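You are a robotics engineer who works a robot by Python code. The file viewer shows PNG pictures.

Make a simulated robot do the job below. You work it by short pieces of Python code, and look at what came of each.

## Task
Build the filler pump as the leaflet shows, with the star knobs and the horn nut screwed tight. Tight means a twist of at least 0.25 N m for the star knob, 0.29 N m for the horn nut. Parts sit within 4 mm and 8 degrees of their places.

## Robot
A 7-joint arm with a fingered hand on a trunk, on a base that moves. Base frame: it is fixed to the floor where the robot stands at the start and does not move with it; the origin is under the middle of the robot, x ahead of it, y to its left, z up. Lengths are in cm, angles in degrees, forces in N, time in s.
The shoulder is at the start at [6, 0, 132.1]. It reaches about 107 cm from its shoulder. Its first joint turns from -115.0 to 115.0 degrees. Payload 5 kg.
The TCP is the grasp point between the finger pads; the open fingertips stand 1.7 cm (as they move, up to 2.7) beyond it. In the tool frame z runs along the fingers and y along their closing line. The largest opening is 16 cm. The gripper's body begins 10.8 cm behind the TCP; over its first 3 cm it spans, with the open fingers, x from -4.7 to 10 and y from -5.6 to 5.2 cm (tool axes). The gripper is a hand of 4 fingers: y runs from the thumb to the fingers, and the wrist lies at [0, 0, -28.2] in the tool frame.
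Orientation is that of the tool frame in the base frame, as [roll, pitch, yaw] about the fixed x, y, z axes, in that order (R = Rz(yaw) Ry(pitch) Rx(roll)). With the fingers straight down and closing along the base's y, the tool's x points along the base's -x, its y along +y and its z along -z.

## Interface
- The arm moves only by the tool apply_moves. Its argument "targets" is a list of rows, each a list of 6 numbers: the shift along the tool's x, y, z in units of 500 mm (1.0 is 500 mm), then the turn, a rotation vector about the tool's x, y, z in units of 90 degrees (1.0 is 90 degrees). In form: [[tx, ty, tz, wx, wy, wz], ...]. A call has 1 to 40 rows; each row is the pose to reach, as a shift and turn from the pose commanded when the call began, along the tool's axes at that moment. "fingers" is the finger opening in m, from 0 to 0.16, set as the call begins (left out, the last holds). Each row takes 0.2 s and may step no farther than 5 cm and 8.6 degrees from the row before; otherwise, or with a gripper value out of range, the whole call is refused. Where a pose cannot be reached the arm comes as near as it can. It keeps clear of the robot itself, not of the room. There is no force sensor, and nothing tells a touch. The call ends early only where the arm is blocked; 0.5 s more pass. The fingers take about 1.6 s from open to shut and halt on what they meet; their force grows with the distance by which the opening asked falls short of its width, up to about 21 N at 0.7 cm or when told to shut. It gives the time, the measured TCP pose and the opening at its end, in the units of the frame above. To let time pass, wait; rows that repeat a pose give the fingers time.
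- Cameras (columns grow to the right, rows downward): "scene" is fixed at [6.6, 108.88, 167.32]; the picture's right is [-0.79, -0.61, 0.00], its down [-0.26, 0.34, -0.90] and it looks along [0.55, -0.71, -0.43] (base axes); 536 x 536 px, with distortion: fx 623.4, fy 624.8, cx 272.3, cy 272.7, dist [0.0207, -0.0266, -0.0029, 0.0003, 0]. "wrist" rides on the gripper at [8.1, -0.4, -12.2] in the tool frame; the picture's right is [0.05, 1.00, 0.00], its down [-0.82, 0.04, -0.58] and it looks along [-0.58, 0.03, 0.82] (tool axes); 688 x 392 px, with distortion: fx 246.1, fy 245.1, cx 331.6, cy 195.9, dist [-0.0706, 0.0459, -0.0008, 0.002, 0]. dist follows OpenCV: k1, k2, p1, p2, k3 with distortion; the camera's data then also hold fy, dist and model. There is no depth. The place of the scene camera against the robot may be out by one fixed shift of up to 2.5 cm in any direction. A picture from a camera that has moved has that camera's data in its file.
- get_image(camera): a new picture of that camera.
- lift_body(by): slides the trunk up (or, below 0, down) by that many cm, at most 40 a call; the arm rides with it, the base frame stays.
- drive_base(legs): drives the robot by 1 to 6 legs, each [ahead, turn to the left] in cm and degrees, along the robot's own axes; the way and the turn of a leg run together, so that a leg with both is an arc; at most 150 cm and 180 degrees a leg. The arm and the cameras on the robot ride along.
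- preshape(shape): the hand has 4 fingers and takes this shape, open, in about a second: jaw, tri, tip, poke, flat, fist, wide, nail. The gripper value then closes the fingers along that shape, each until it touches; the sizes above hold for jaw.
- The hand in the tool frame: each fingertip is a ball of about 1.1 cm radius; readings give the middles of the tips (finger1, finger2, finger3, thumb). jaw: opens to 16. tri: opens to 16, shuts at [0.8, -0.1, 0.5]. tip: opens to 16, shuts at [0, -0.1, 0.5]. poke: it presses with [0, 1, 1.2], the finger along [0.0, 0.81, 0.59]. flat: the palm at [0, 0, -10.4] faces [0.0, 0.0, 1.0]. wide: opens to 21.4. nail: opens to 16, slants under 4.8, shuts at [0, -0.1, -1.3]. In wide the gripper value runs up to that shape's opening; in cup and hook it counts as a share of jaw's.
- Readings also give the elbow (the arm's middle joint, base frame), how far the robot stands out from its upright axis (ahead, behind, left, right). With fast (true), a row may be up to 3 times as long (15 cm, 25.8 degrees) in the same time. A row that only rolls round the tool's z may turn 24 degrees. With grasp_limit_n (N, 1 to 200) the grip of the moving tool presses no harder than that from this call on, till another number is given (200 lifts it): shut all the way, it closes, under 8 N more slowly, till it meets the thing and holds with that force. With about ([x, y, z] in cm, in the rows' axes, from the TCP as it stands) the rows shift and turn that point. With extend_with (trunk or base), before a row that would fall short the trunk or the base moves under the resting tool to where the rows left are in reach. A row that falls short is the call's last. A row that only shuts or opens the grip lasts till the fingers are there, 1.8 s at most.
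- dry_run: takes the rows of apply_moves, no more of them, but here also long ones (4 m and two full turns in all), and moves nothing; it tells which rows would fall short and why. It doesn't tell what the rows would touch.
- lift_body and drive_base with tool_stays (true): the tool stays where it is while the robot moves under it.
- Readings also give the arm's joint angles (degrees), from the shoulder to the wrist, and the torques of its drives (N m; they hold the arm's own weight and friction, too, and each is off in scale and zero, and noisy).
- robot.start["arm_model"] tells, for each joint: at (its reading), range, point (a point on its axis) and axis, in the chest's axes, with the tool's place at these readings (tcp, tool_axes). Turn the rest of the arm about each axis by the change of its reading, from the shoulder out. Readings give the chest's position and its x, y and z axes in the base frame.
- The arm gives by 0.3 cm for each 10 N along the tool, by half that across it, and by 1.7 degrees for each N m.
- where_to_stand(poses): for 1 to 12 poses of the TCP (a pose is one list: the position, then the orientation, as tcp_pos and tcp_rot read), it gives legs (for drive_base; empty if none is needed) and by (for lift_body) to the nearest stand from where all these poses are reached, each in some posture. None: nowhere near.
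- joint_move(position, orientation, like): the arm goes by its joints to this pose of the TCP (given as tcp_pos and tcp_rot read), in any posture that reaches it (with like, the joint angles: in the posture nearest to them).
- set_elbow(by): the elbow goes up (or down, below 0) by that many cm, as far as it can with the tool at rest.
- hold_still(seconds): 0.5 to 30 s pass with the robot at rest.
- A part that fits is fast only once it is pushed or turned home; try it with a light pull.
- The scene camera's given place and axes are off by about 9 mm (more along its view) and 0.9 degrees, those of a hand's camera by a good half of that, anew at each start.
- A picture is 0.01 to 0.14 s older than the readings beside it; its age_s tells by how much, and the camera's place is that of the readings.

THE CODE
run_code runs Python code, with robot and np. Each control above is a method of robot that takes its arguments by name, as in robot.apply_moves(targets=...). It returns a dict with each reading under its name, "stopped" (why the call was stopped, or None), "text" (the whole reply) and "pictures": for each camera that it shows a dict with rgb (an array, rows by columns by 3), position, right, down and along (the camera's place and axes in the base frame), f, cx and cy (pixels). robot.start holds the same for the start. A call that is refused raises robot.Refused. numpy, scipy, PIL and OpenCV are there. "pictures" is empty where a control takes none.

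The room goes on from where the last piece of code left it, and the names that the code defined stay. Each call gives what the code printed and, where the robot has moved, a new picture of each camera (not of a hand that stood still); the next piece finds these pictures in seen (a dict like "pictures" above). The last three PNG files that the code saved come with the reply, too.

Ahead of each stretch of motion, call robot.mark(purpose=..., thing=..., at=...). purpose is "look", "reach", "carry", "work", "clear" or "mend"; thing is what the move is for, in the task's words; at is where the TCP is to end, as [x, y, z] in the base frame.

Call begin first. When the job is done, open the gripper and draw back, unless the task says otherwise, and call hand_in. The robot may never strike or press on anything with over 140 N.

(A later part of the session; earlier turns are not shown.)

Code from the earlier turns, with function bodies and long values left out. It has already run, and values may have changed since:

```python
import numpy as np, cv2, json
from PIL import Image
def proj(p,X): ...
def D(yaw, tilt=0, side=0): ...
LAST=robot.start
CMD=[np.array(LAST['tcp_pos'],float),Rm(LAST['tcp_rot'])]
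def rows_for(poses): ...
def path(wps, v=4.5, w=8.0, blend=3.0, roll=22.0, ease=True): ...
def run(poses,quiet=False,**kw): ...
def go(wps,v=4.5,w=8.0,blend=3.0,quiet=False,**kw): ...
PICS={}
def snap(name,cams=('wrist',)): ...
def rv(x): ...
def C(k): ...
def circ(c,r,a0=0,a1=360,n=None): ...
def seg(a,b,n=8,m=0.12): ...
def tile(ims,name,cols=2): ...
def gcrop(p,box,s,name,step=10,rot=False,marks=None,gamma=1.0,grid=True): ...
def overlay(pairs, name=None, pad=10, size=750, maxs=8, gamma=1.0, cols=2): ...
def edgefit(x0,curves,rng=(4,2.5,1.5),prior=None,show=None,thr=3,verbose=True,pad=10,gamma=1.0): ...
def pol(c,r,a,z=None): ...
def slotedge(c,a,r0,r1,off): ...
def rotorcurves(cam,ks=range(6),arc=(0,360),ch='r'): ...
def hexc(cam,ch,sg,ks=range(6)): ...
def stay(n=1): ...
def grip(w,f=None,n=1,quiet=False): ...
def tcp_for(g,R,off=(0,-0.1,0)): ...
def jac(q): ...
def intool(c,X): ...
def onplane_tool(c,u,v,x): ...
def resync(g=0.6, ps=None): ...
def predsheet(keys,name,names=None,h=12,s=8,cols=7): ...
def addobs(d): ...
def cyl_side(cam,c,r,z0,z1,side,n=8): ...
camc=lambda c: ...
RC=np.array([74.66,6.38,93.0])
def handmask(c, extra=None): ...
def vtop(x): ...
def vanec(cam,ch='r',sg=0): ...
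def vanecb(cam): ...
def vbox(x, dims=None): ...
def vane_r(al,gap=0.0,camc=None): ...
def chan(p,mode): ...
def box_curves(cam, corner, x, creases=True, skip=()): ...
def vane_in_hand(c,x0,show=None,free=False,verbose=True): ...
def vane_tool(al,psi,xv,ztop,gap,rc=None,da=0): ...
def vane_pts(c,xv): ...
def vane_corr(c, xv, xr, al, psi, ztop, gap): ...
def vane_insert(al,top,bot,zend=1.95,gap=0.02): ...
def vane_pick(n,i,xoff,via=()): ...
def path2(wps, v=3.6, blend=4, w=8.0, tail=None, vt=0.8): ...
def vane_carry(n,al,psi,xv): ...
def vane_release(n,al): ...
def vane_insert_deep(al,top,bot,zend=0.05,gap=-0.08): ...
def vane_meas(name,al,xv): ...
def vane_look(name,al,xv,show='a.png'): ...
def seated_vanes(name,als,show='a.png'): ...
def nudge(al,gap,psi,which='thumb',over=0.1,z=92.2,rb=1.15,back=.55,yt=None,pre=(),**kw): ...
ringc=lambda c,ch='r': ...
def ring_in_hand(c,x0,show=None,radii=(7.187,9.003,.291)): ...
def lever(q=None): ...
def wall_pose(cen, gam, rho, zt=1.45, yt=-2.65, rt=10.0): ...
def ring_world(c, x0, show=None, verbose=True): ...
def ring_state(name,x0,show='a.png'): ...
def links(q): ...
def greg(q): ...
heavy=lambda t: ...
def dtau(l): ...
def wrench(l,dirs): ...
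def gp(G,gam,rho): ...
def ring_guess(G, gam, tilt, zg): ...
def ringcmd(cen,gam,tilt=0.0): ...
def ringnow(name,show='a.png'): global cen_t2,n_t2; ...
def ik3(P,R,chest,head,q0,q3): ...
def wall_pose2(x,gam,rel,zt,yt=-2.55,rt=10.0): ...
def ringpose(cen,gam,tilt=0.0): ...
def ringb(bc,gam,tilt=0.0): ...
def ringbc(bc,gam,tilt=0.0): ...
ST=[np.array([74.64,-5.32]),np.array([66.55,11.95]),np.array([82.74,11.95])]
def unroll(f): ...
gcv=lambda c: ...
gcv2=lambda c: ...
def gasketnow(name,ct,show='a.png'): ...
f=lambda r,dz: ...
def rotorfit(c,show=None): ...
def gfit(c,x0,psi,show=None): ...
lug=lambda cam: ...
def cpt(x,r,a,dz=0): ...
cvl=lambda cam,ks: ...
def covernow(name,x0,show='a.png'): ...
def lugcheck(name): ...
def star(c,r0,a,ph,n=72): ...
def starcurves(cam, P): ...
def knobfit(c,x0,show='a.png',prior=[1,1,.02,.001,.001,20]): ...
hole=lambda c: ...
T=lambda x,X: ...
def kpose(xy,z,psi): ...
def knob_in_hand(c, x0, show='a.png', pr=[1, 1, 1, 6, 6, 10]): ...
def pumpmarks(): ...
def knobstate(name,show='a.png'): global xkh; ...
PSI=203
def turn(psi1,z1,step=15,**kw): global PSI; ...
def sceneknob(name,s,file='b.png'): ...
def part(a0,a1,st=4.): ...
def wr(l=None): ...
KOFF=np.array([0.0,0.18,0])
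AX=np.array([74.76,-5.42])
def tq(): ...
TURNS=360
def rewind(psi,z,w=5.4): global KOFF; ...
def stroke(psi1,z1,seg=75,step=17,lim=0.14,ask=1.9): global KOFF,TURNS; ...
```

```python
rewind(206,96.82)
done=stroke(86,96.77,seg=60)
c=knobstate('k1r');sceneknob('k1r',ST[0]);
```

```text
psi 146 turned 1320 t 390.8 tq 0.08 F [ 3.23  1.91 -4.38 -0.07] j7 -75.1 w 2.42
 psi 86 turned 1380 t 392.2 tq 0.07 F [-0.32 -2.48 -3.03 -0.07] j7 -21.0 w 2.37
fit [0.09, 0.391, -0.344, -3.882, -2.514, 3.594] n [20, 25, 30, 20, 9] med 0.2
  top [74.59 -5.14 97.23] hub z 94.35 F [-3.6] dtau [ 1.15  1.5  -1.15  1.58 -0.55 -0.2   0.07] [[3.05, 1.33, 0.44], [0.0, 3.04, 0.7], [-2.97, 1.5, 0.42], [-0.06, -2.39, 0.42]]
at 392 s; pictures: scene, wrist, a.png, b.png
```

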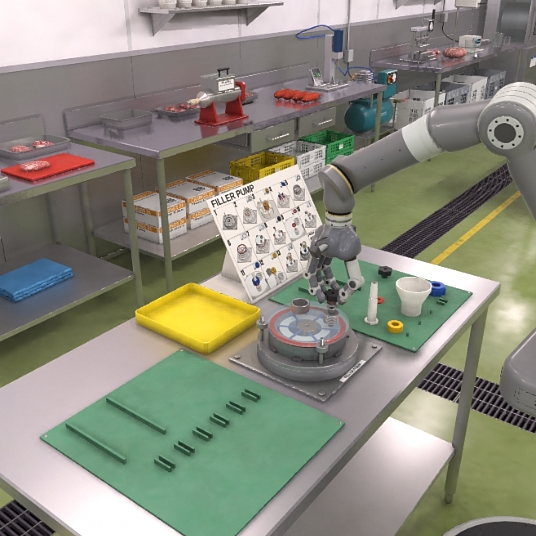

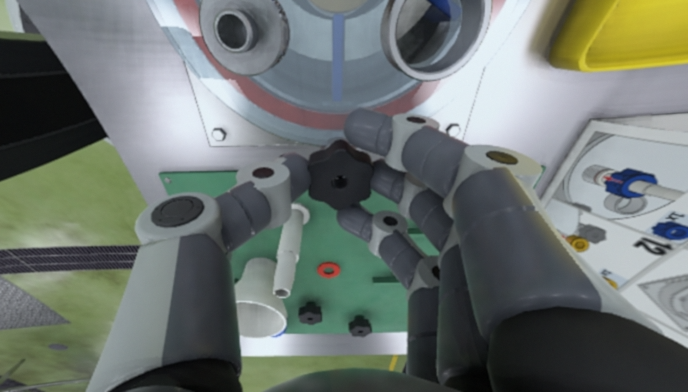

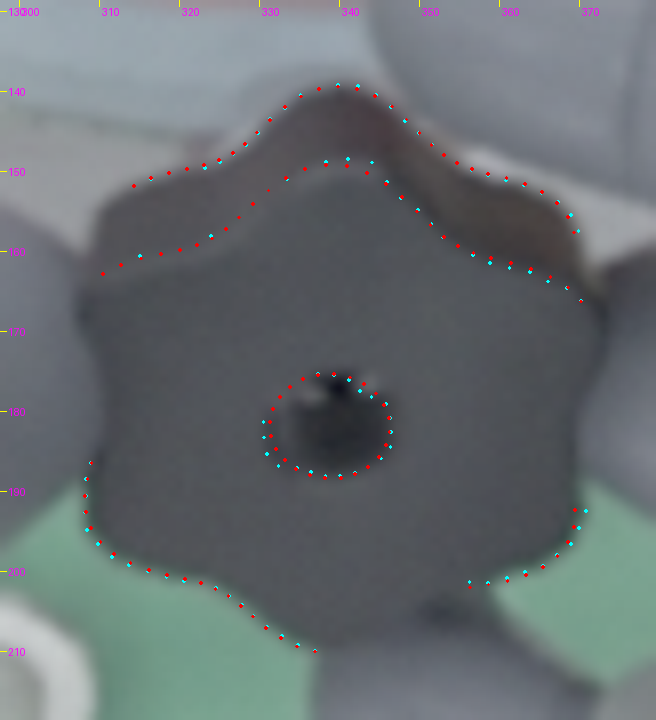

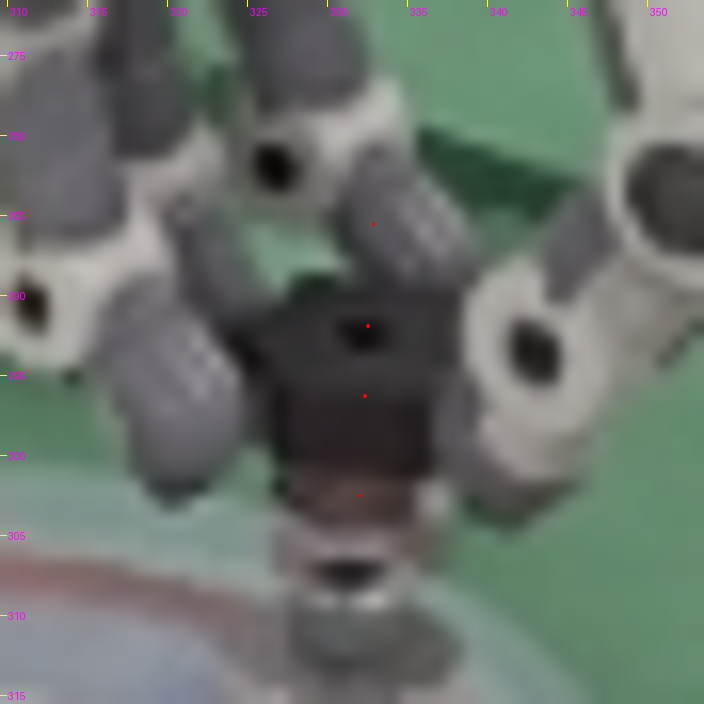

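```python
def cont(psi1,z1,seg=30,step=17,lim=0.14):
    global TURNS
    n=int(np.ceil((PSI-psi1)/seg-1e-6));p0=PSI;z0=CMD[0][2]
    for k in range(1,n+1):
        ps=p0+(psi1-p0)*k/n;TURNS+=PSI-ps;turn(ps,z0+(z1-z0)*k/n,step,quiet=True)
        print(' psi',round(ps),'turned',round(TURNS),'t',LAST['time'],'tq',tq().round(2),'F',wr()[0],'j7',LAST['joint angles'][6],'w',LAST['gripper_width'])
        if abs(tq())>lim: return True
    return False
done=cont(-94,96.7,seg=36)
c=knobstate('k1s');sceneknob('k1s',ST[0]);
```

```text
psi 50 turned 1416 t 393.3 tq 0.07 F [-0.49 -4.2  -1.02 -0.07] j7 10.5 w 2.38
 psi 14 turned 1452 t 394.4 tq 0.06 F [-3.29 -3.43  0.75 -0.06] j7 40.4 w 2.41
 psi -22 turned 1488 t 395.5 tq 0.11 F [-5.06 -2.35  1.92 -0.11] j7 69.0 w 2.42
 psi -58 turned 1524 t 396.5 tq 0.07 F [-1.9  -0.05  1.69 -0.07] j7 96.9 w 2.44
 psi -94 turned 1560 t 397.7 tq 0.17 F [-1.13 -1.14 -2.08 -0.17] j7 124.9 w 2.44
fit [0.094, 0.275, -0.388, -3.261, -1.179, 4.366] n [22, 21, 30, 20, 8] med 0.22
  top [74.71 -5.48 97.21] hub z 94.33 F [-3.] dtau [ 0.58  2.14 -0.27  1.15 -0.38  0.1   0.17] [[3.05, 1.33, 0.44], [0.05, 2.85, 0.77], [-2.97, 1.5, 0.42], [0.03, -2.48, 0.46]]
at 398 s; pictures: scene, wrist, a.png, b.png
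```

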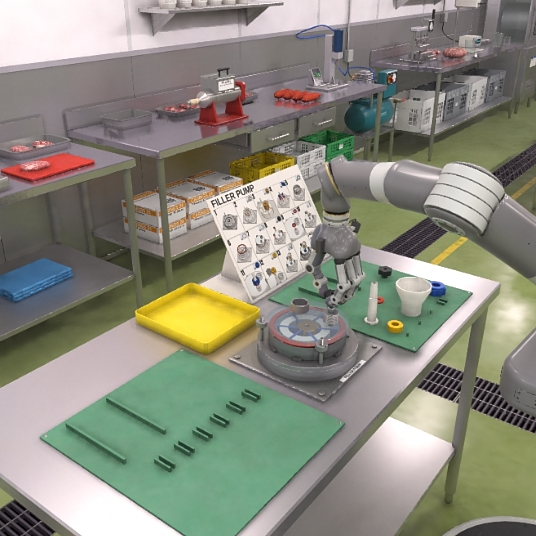

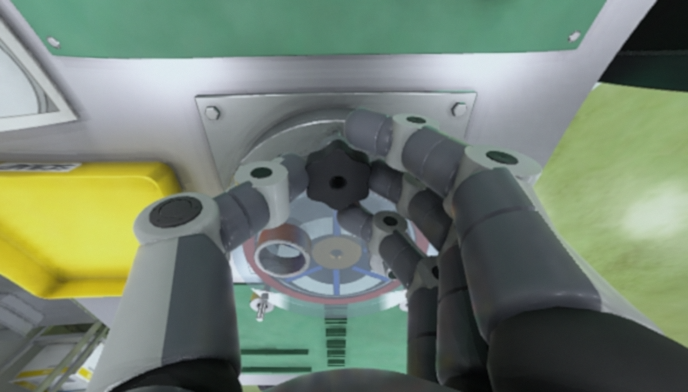

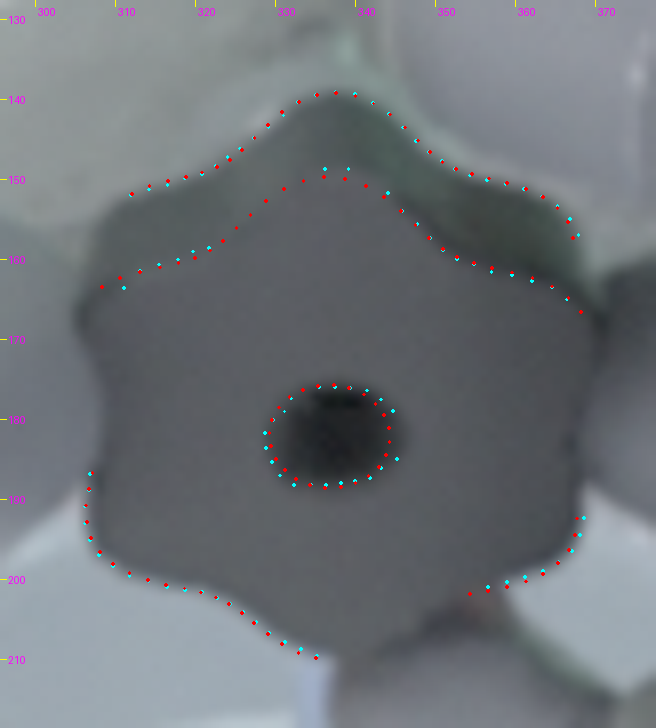

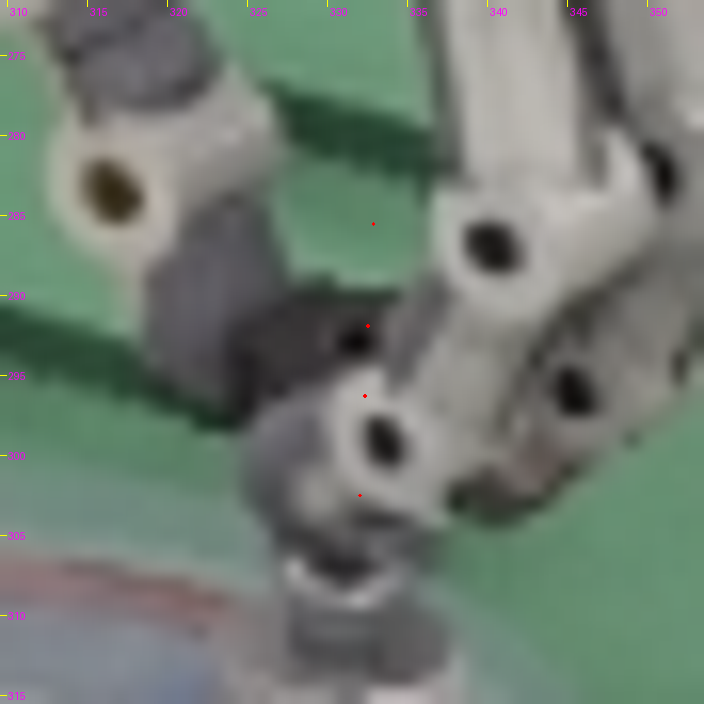

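```python
tile([gcrop(PICS[k],(250,285,360,365),6.8,None,10) for k in ('k1q_s','k1s_s')]+[gcrop(PICS[k],(235,210,435,330),3.7,None,20) for k in ('k1q','k1s')],'a.png',2)
```

```text
at 398 s; pictures: a.png
```

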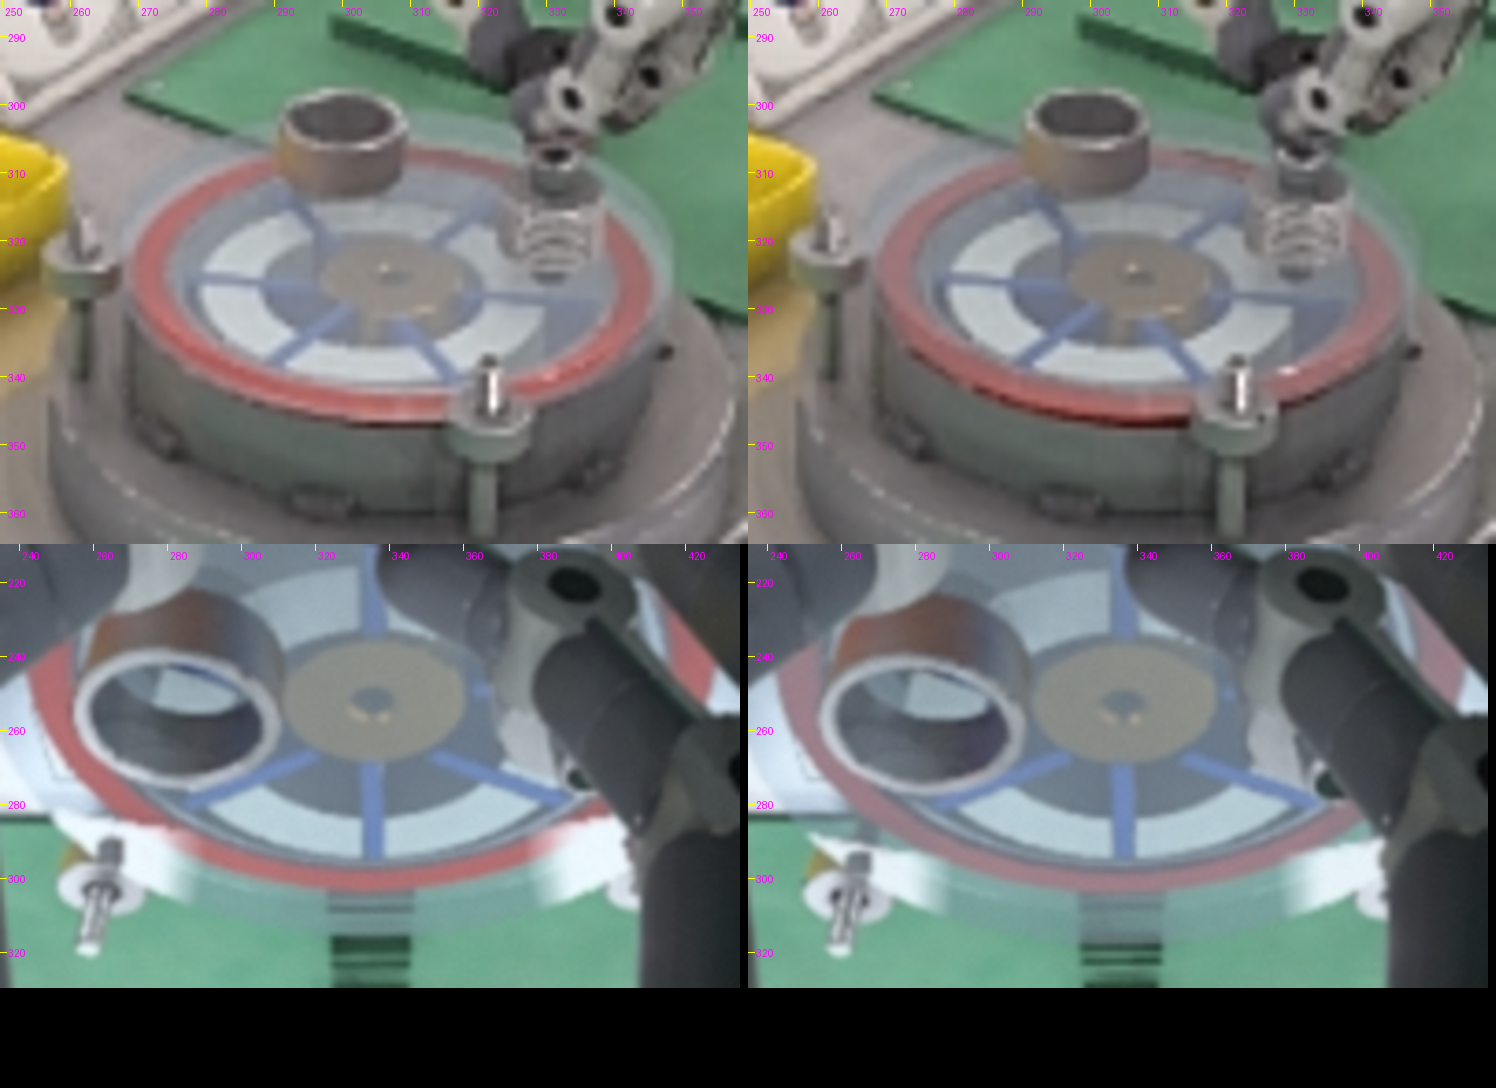

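```python
import cv2
def shift(a,b,box):
    A=cv2.resize(a['rgb'][box[1]:box[3],box[0]:box[2]].astype(np.float32).mean(2),None,fx=8,fy=8,interpolation=cv2.INTER_CUBIC)
    B=cv2.resize(b['rgb'][box[1]-3:box[3]+3,box[0]-3:box[2]+3].astype(np.float32).mean(2),None,fx=8,fy=8,interpolation=cv2.INTER_CUBIC)
    r=cv2.matchTemplate(B,A,cv2.TM_CCOEFF_NORMED);j,i=np.unravel_index(r.argmax(),r.shape);return np.array([i-24,j-24])/8
BOXA,BOXC=(314,345,329,354),(255,321,268,329)
for k in ('k1q_s','k1r_s','k1s_s'): print(k,shift(PICS['k1n_s'],PICS[k],BOXA),shift(PICS['k1n_s'],PICS[k],BOXC))
robot.mark(purpose='mend',thing='star knob',at=[*ST[0],96.75])
for i,psi in enumerate((-44,-4,36,76)):
    TURNS+=PSI-psi;turn(psi,96.75,17,quiet=True);snap('k1t',('wrist','scene'))
    a,b=shift(PICS['k1n_s'],PICS['k1t_s'],BOXA),shift(PICS['k1n_s'],PICS['k1t_s'],BOXC);print(psi,TURNS,tq().round(2),a,b)
    if a[1]>-0.2 and b[1]>-0.2: break
tile([gcrop(PICS[k],(250,285,360,365),6.8,None,10) for k in ('k1q_s','k1t_s')],'a.png',2)
```

```text
k1q_s [0. 0.] [0. 0.]
k1r_s [0. 0.] [0. 0.]
k1s_s [-0.12 -0.88] [-0.25 -1.12]
-44 1510.0 -0.04 [-0.25 -0.12] [-0.38 -0.25]
-4 1470.0 0.05 [-0.25  0.  ] [-0.12  0.  ]
at 400 s; pictures: scene, wrist, a.png
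```

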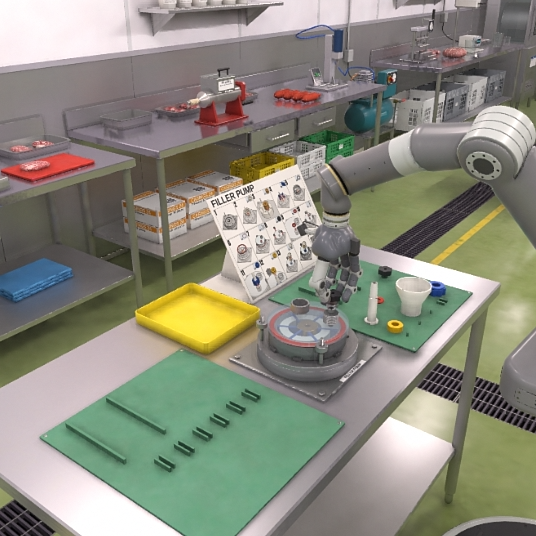

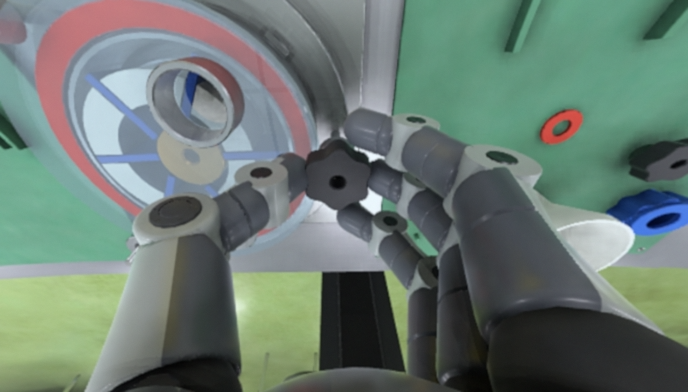

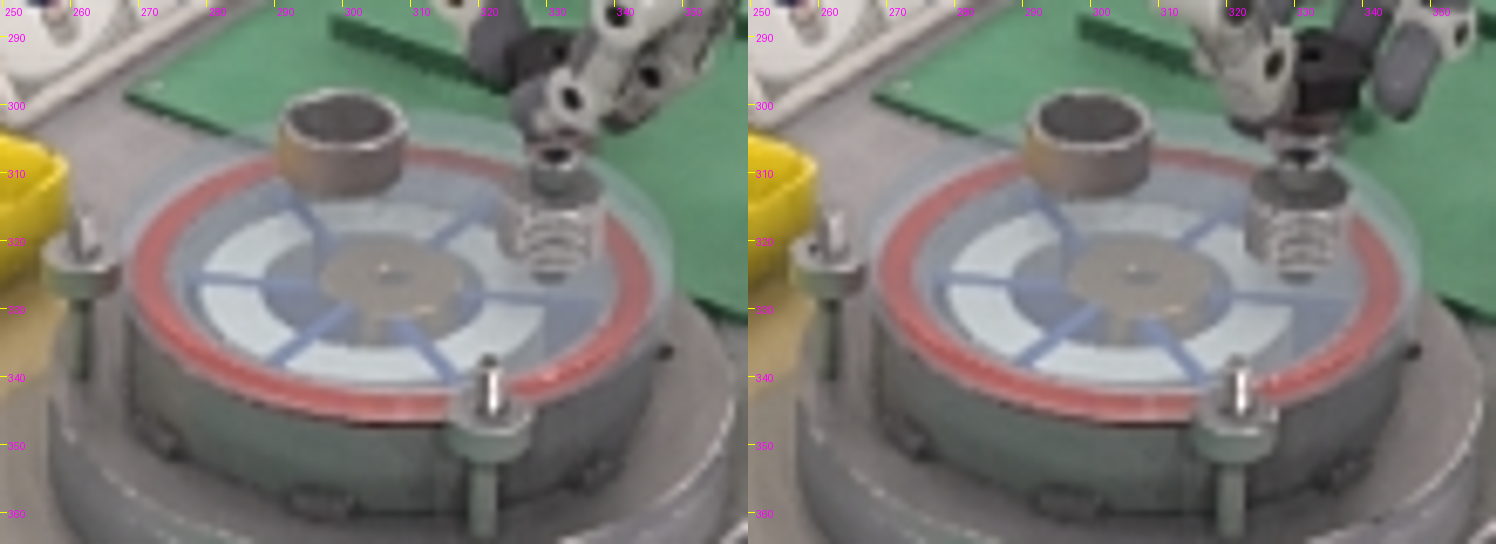

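```python
K1PH=PSI   # hollows of knob 1 face the hand at this yaw (mod 60)
AX1=AX.copy()
p0,R0=CMD[0].copy(),CMD[1].copy()
robot.mark(purpose='clear',thing='star knob',at=(p0+[0,0,4]).tolist())
run(stay(1),quiet=True,fingers=0.056)
KOFF=np.array([0,0.1,0])
P,R=kpose([78.82,-41.44],88.15,110.7)
robot.mark(purpose='reach',thing='star knob',at=(P+[0,0,4.2]).tolist())
go([(p0+[0,-.3,4.5],R0),(np.array([78.3,-37,99.5]),D(102)),(P+[0,0,6.5],R),(P+[0,0,4.2],R)],v=4.2,w=8.2,blend=3.5)
snap('k2a',('wrist','scene'));c=handmask(C('k2a'))
xh=edgefit([78.82,-41.44,88.33,.424],hole(c),prior=[1,1,.0001,.3],rng=(5,3,1.5))
xk=edgefit([*xh[:3],1.81,.165,50.7],starcurves(c,xh[:3]),prior=[1,1,.0001,.01,.01,20],rng=(3,1.5),thr=1.5,show='a.png',gamma=.6);print(c['tool'][0]-CMD[0])
xh1=edgefit([70.36,-36.7,88.33,.424],hole(c),prior=[1,1,.0001,.3],rng=(5,3,1.5))
xk1=edgefit([*xh1[:3],1.81,.165,34.6],starcurves(c,xh1[:3]),prior=[1,1,.0001,.01,.01,20],rng=(3,1.5),thr=1.5)
```

```text
t 405.6 tcp [ 78.66 -41.27  92.47] rot [179.9  -0.1 110.9] err [-0.07  0.21  0.12] [ 0.13 -0.06  0.2 ] w 5.56 stop None
   q [  7.  44. -25.  78.  -1.  73. -80.] tq [  0.12 -32.23  -3.86 -11.95  -0.24  -0.14   0.05] chest [14.83, -11.81, 110.1]
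fit [78.737, -41.385, 88.33, 0.42] n [24] med 0.1
fit [78.736, -41.364, 88.33, 1.805, 0.164, 50.546] n [26, 38] med 0.16
[-0.13  0.21  0.11]
fit [70.348, -36.786, 88.33, 0.48] n [24] med 0.2
fit [70.346, -36.809, 88.33, 1.82, 0.171, 34.299] n [23, 26] med 0.16
at 406 s; pictures: scene, wrist, a.png
```

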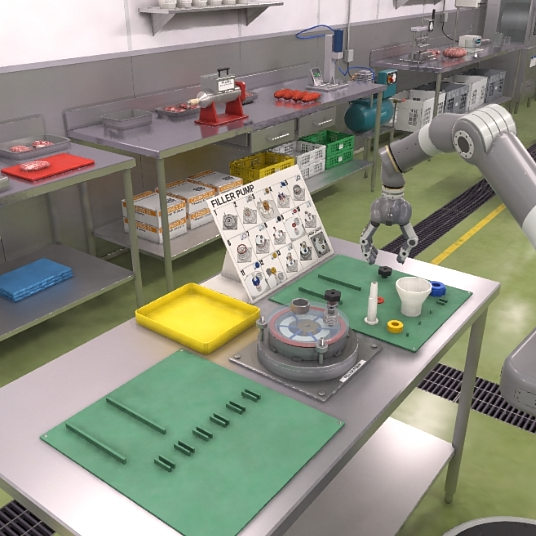

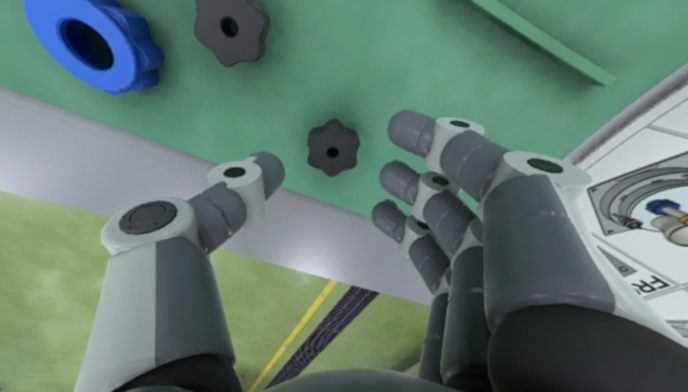

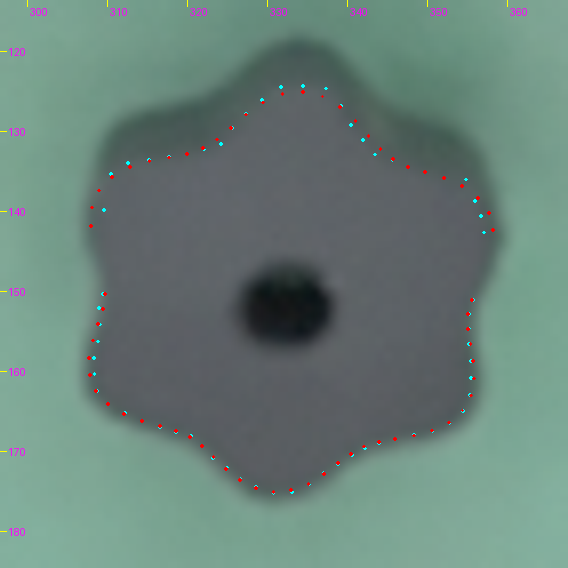

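```python
KOFF=np.array([0,0.1,0])
P,R=kpose([78.81,-41.5],88.15,110.6)
robot.mark(purpose='reach',thing='star knob',at=P.tolist())
run(path2([(P+[0,0,1.3],R),(P,R)],v=1.8,blend=1.2,vt=0.45))
grip(1.9,200,n=1)
KOFF=np.array([-0.03,0.33,0]);ZH=95.97+0.6+2.6
P2,R2=kpose(ST[2],ZH,236)
robot.mark(purpose='carry',thing='star knob',at=P2.tolist())
ps=path2([(P+[0,0,3],R),(np.array([79,-36,99]),D(125)),(np.array([81,-12,103]),D(180)),(P2+[0,-2.5,3.6],D(232)),(P2+[0,0,0.9],R2),(P2,R2)],v=4.0,w=8.2,blend=3.0,vt=0.45)
print(len(ps),robot.dry_run(targets=rows_for(ps))['text'])
run(ps);PSI=236.
xkh=np.array([0,.35,-.35,0,0,0.]);c=knobstate('k2b');print(LAST["joints allow a turn about the tool's z of"])
def studview(c,i,file='b.png'):
    t,Rt=c['tool'];hub=t+Rt@(xkh[:3]+rv([xkh[3],xkh[4],0])@[0,0,2.8]);print('hub',hub,'need',ST[i]-hub[:2])
    M=[proj(c,m) for m in pumpmarks()+[circ([*s,89.33],.42,n=12) for s in ST]]+[(proj(c,circ(hub,.85,n=24)),(0,255,0))]
    tile([gcrop(c,(305,110,365,165),12,None,5,marks=M),gcrop(c,(0,0,688,392),1.1,None,50,marks=M)],file,2)
studview(c,2)
```

```text
t 407.3 tcp [ 78.65 -41.43  88.2 ] rot [179.8   0.  110.9] err [-0.07  0.11  0.05] [ 0.07 -0.19  0.3 ] w 5.56 stop None
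   q [  7.  47. -25.  79.   2.  68. -80.] tq [  0.35 -32.55  -3.9  -11.53  -0.32  -0.15   0.01] chest [14.86, -11.9, 109.99]
t 408.6 tcp [ 78.64 -41.43  88.19] rot [179.9   0.  110.9] err [-0.08  0.11  0.04] [ 0.04 -0.09  0.3 ] w 2.71 stop None
   q [  7.  47. -25.  79.   2.  68. -80.] tq [  0.45 -32.59  -3.86 -12.    -0.3   -0.06   0.  ] chest [14.87, -11.9, 109.99]
   tips [[3.06, 1.49, 0.28], [0.04, 3.25, 0.67], [-2.97, 1.63, 0.36], [0.0, -2.16, 0.21]]
20 every row is in reach
fingertips at the last pose, as now bent (base frame): [[80.0, 10.2, 98.9], [80.2, 13.6, 98.5], [83.2, 15.2, 98.9], [84.7, 10.6, 99.0]]
t 413.1 tcp [82.97 11.83 99.2 ] rot [ 179.9    0.2 -124. ] err [-0.03  0.09  0.03] [ 0.22 -0.03  0.  ] w 2.38 stop None
   q [ -22.   41.    6.   69.  -28.   83. -147.] tq [  0.75 -32.33   1.27 -13.64  -0.27  -0.09  -0.06] chest [14.88, -11.89, 110.04]
fit [0.144, 0.359, -0.288, 0.033, -1.776, 0.874] n [24, 24, 28, 20, 9] med 0.23
  top [82.51 11.86 99.44] hub z 96.56 F [0.5] dtau [ 0.2  -2.09 -0.13  0.83  0.09 -0.08 -0.05] [[2.97, 1.53, 0.39], [-0.06, 3.04, 0.7], [-3.02, 1.57, 0.41], [0.01, -2.33, 0.37]]
[360.0, -30.0]
hub [82.56 11.94 96.64] need [0.18 0.01]
at 413 s; pictures: scene, wrist, a.png, b.png
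```

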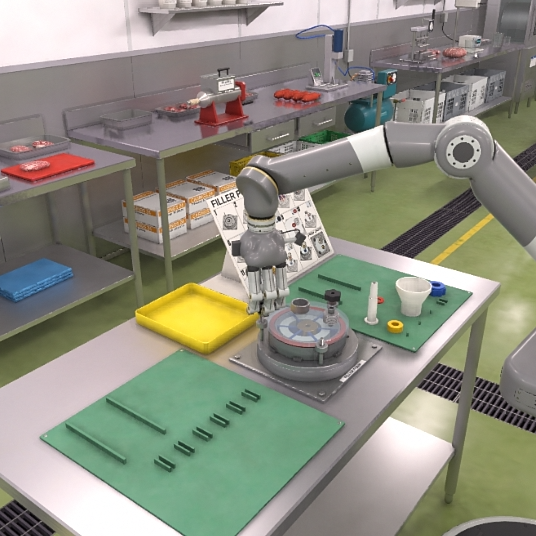

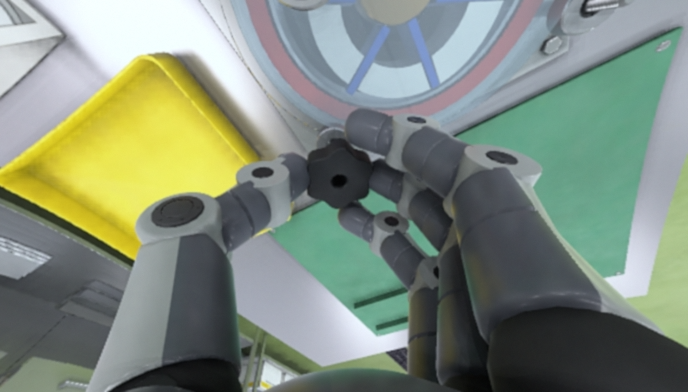

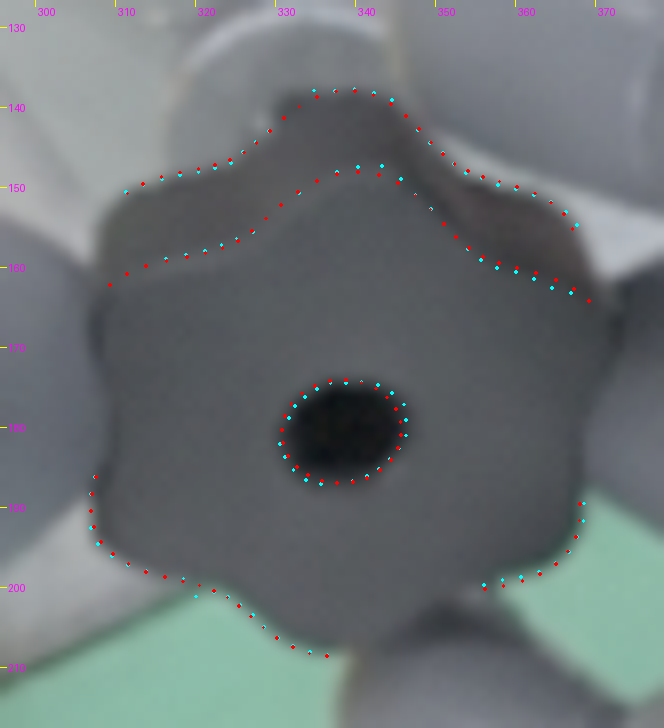

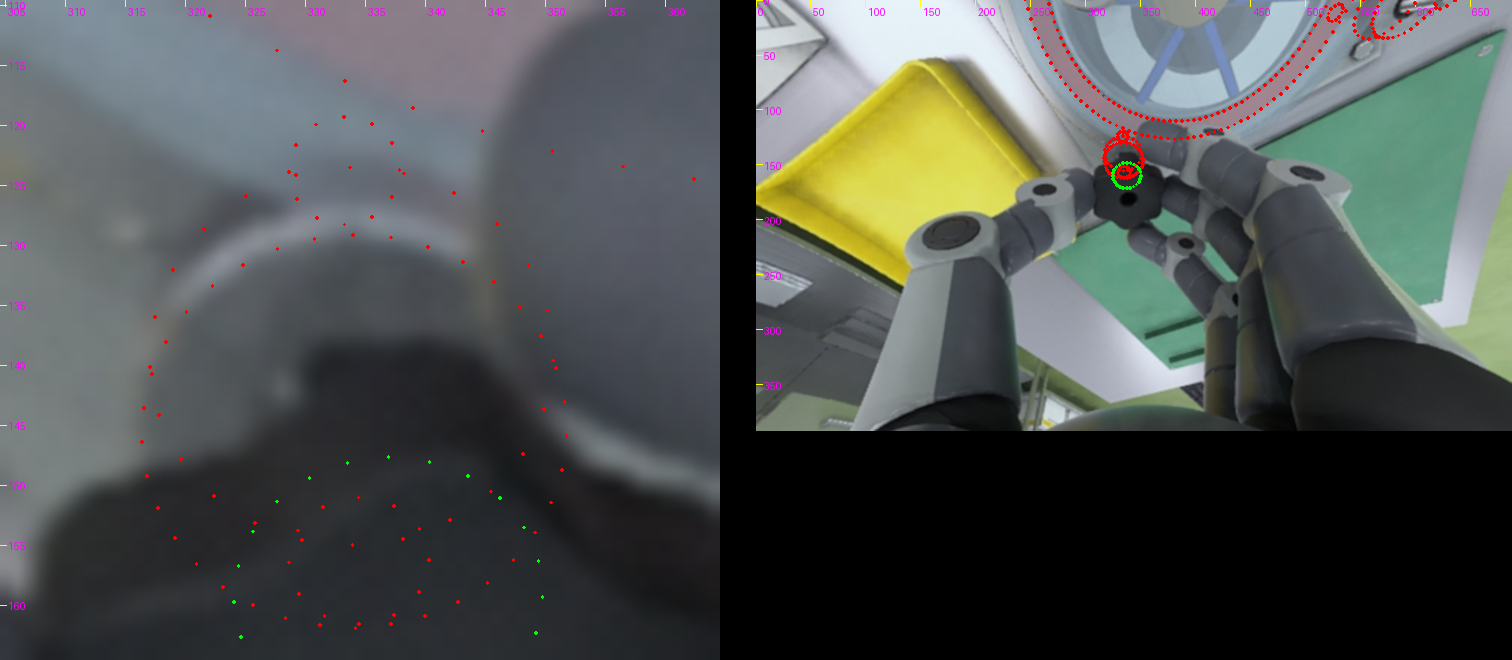

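```python
def register(c,show=None):
    az=np.degrees(np.arctan2(*(c['position']-np.array([74.7,5.2,93]))[1::-1]))
    cv=[(c,lambda x:circ(np.array([74.72,5.16,93.0])+x,8.8),'rg',-1),(c,lambda x:circ(np.array([74.72,5.16,93.0])+x,7.6),'rg',1),(c,lambda x:circ(RC+x,5.8),'r',-1),(c,lambda x:circ(RC+x,3.79),'r',1)]
    return edgefit([0,0,0],cv,prior=[1,1,.1],rng=(3,1.5),show=show)
off=register(c,'a.png')
for k in ('k1d','k1f','k1g','k1l','cv8'): print(k,end=' ');register(handmask(C(k)))
```

```text
fit [-0.028, -0.066, 0.123] n [24, 28, 33, 32] med 0.33
k1d fit [-0.01, 0.32, -0.46] n [18, 13, 0, 0] med 0.35
k1f fit [0.067, 0.027, -0.054] n [26, 18, 17, 13] med 0.31
k1g fit [0.062, 0.019, 0.051] n [42, 42, 26, 12] med 0.37
k1l fit [0.017, -0.07, 0.079] n [33, 37, 36, 47] med 0.22
cv8 fit [0.076, -0.039, 0.111] n [58, 48, 47, 45] med 0.31
at 413 s; pictures: a.png
```

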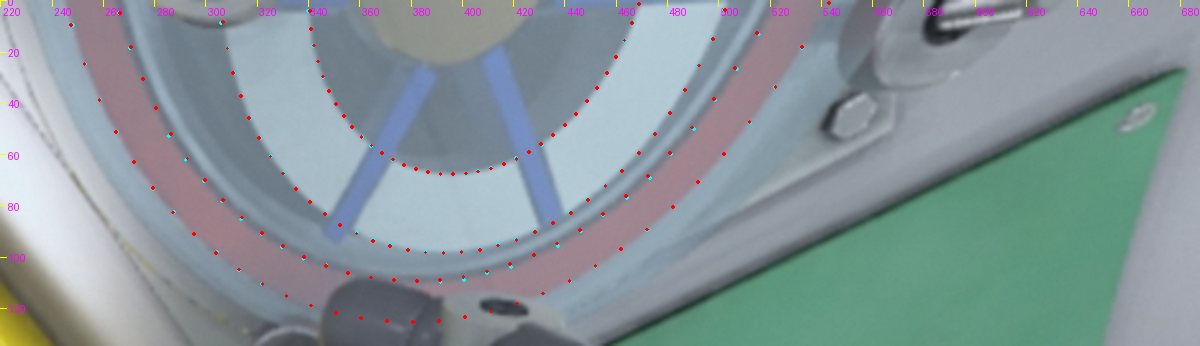

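```python
AX=ST[2]+[0.05,-0.1]
robot.mark(purpose='carry',thing='star knob',at=[*ST[2],97.3])
run([kpose(AX,z,ps) for z,ps in ((98.95,236),(98.65,234),(98.4,230),(98.15,226))]);PSI=226.
c=knobstate('k2c',None);print(wr()[0])
```

```text
t 414.3 tcp [83.05 11.73 98.18] rot [-180.     0.1 -134.2] err [0.04 0.13 0.03] [ 0.07 -0.07 -0.2 ] w 2.39 stop None
   q [ -23.   41.    4.   70.  -26.   82. -137.] tq [  0.4  -32.78   0.78 -13.1   -0.38  -0.1   -0.02] chest [14.87, -11.88, 110.04]
fit [0.144, 0.352, -0.281, -0.883, -2.477, 1.109] n [21, 24, 28, 20, 9] med 0.21
  top [82.63 11.84 98.46] hub z 95.58 F [-0.1] dtau [-0.15 -2.17 -0.37  1.29 -0.03 -0.08 -0.01] [[2.97, 1.53, 0.39], [-0.06, 3.04, 0.7], [-3.02, 1.57, 0.41], [0.01, -2.33, 0.37]]
[-1.21 -0.81  0.76  0.02]
at 414 s; pictures: scene, wrist
```

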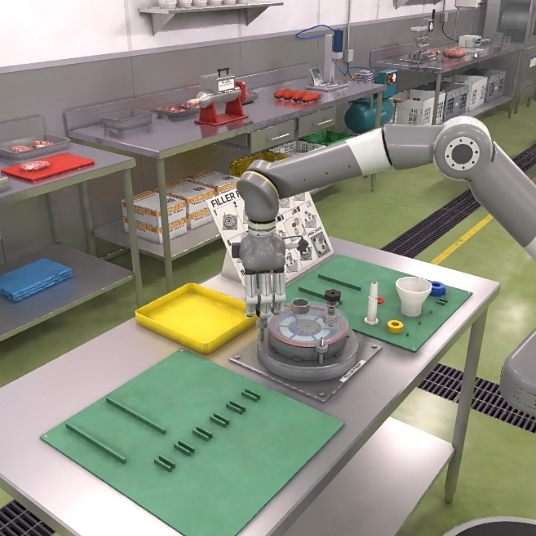

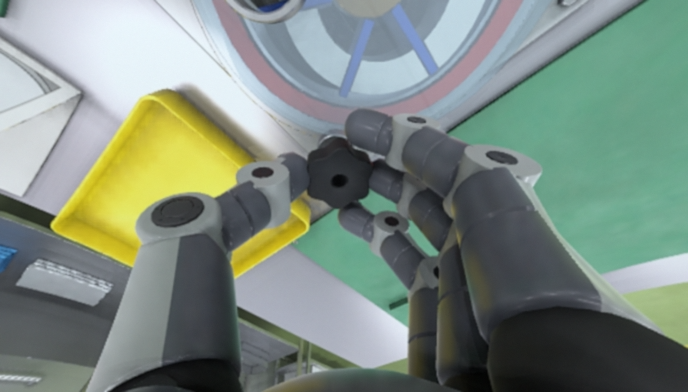

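```python
robot.mark(purpose='work',thing='star knob',at=[*ST[2],96.8])
run([kpose(AX,z,PSI) for z in (97.85,97.55,97.35,97.2)],quiet=True);print(wr()[0],LAST['tcp_pos'])
TURNS=0
KOFF=np.array([0,0.3,0])
done=cont(-124,97.1,seg=360,step=20);print(LAST['joint angles'],LAST['chest position'],LAST['elbow'])
c=knobstate('k2d')
```

```text
[-2.6  -3.35 -2.99 -0.02] [82.84, 11.76, 97.45]
 psi -124 turned 350 t 419.6 tq 0.01 F [-2.39 -1.73 -5.32 -0.02] j7 167.8 w 2.52
[-61.8, 68.0, -81.6, 70.6, 31.4, 109.0, 167.8] [14.86, -11.7, 109.99] [43.68, 16.28, 124.12]
fit [0.147, 0.142, -0.353, -4.029, -1.974, 1.877] n [19, 22, 26, 20, 7] med 0.24
  top [82.64 11.78 97.62] hub z 94.74 F [-6.4] dtau [ 0.35  3.92  0.65  2.49 -0.35  0.19  0.01] [[2.96, 1.62, 0.4], [0.07, 2.75, 0.62], [-3.02, 1.57, 0.41], [-0.03, -2.65, 0.46]]
at 420 s; pictures: scene, wrist, a.png
```

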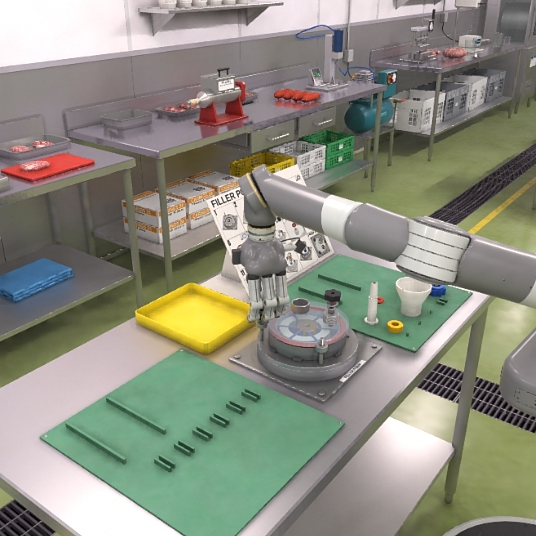

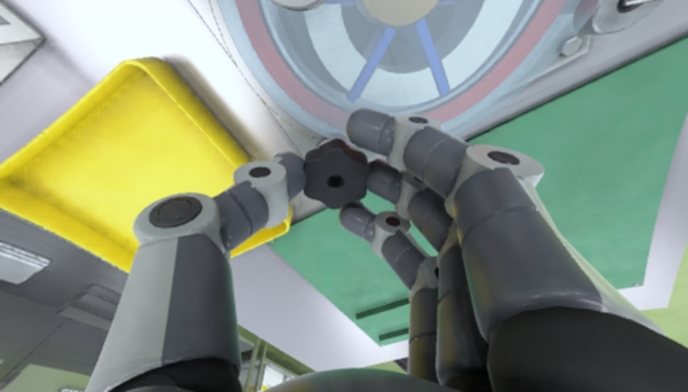

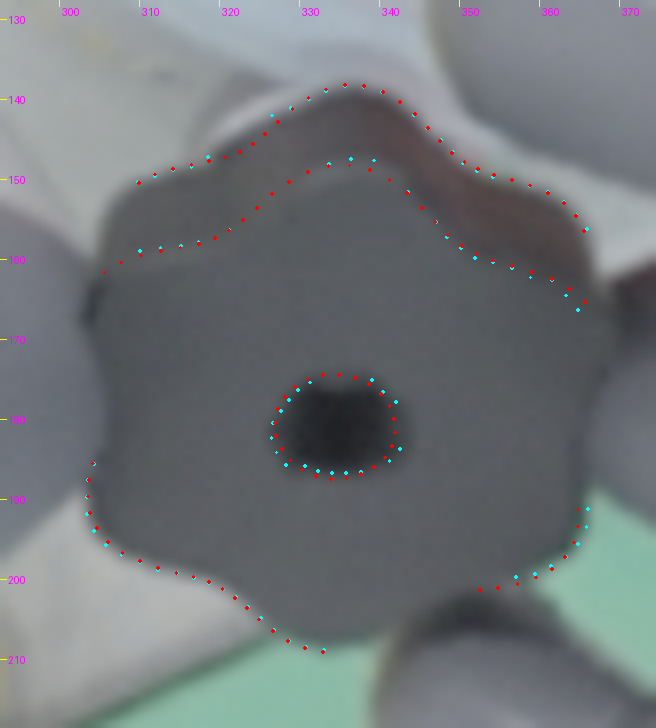

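```python
AX=ST[2]+[0.05,-0.06]
rewind(236,97.2);done=stroke(-109,97.08,seg=360,step=21)
rewind(251,97.07);done=stroke(-109,96.95,seg=360,step=21)
c=knobstate('k2e',None)
rewind(251,96.94);done=stroke(-19,96.85,seg=360,step=21)
if not done: done=cont(-109,96.82,seg=45)
c=knobstate('k2f');print(shift(PICS['k1n_s'],PICS['k2f_s'],BOXA))
```

```text
psi -109 turned 695 t 430.5 tq 0.05 F [-3.14  1.16 -0.97 -0.06] j7 155.8 w 2.49
 psi -109 turned 1055 t 441.3 tq 0.07 F [-3.03 -0.87 -1.43 -0.08] j7 155.6 w 2.45
fit [0.13, 0.27, -0.316, -3.523, -1.881, 2.106] n [24, 22, 29, 19, 9] med 0.23
  top [82.68 11.83 97.34] hub z 94.46 F [-2.8] dtau [-0.1   1.66 -0.19  1.55 -0.19  0.53  0.07] [[3.05, 1.53, 0.39], [0.09, 2.85, 0.72], [-3.02, 1.39, 0.37], [0.01, -2.47, 0.27]]
 psi -19 turned 1325 t 451.5 tq 0.08 F [-2.25 -1.87  2.49 -0.08] j7 80.2 w 2.34
 psi -64 turned 1370 t 452.7 tq -0.0 F [-4.9   0.79  2.   -0.  ] j7 118.4 w 2.37
 psi -109 turned 1415 t 453.9 tq 0.06 F [-3.74  0.47 -3.44 -0.07] j7 156.1 w 2.37
fit [0.12, 0.259, -0.281, -3.566, -1.647, 2.712] n [24, 21, 30, 19, 9] med 0.28
  top [82.75 11.73 97.11] hub z 94.23 F [-5.] dtau [-1.29  2.4   1.01  1.92  0.23  0.82  0.06] [[2.99, 1.67, 0.44], [-0.02, 2.92, 0.75], [-3.06, 1.65, 0.36], [0.01, -2.51, 0.37]]
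[ 0.   -0.25]
at 454 s; pictures: scene, wrist, a.png
```

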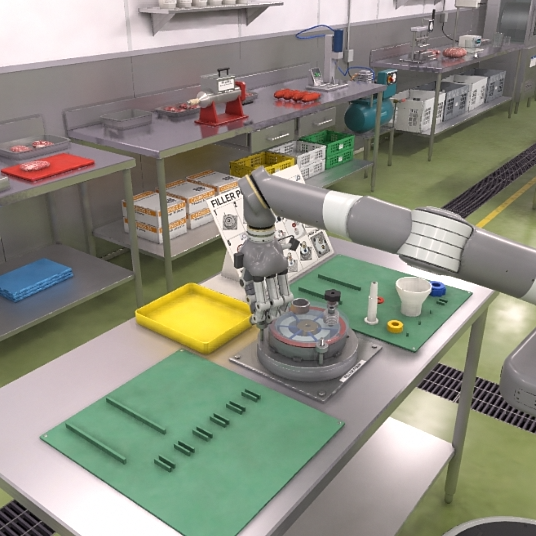

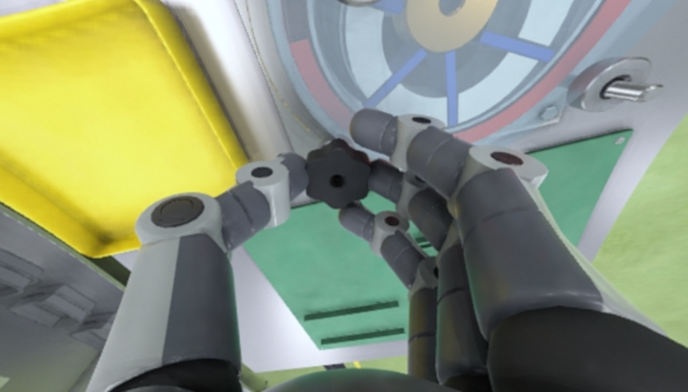

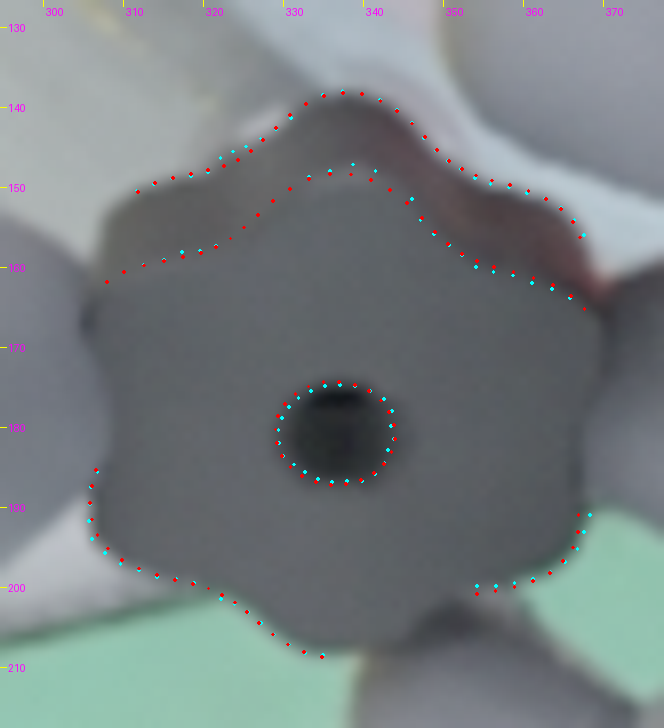

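```python
K2PH=PSI;AX2=AX.copy()
p0,R0=CMD[0].copy(),CMD[1].copy()
robot.mark(purpose='clear',thing='star knob',at=(p0+[0,0,5]).tolist())
run(stay(1),quiet=True,fingers=0.056)
KOFF=np.array([0,0.1,0])
P,R=kpose([70.35,-36.8],88.15,94.3)
robot.mark(purpose='reach',thing='star knob',at=(P+[0,0,4.2]).tolist())
wps=[(p0+[0,0,3],D(-104)),(p0+[-1,-5,6],D(-80)),(np.array([77,-12,103]),D(-5)),(np.array([71.5,-34,101]),D(86)),(P+[0,0,7.5],R),(P+[0,0,4.2],R)]
ps=path(wps,v=3.8,w=14,blend=3.0);print(len(ps))
run(ps,fast=True)
snap('k3a',('wrist','scene'));c=handmask(C('k3a'))
xh=edgefit([70.35,-36.8,88.33,.424],hole(c),prior=[1,1,.0001,.3],rng=(5,3,1.5))
xk=edgefit([*xh[:3],1.81,.165,34.3],starcurves(c,xh[:3]),prior=[1,1,.0001,.01,.01,20],rng=(3,1.5),thr=1.5);print(c['tool'][0]-CMD[0])
Image.fromarray(PICS['k3a']['rgb']).resize((1376,784),Image.BICUBIC).save('/tmp/b.png')
```

```text
18
t 460.2 tcp [ 70.18 -36.85  92.4 ] rot [179.8  -0.2  94.4] err [-0.07 -0.04  0.05] [ 0.21 -0.18  0.1 ] w 5.63 stop None
   q [ -0.  32. -30. 100.   2.  63. -63.] tq [  0.32 -26.53  -3.43 -11.16  -0.3   -0.16   0.05] chest [14.88, -11.6, 110.12]
fit [70.33, -36.654, 88.33, 0.43] n [24] med 0.16
fit [70.335, -36.656, 88.33, 1.777, 0.16, 34.186] n [25, 38] med 0.11
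[-0.01 -0.14  0.05]
at 460 s; pictures: scene, wrist, b.png
```

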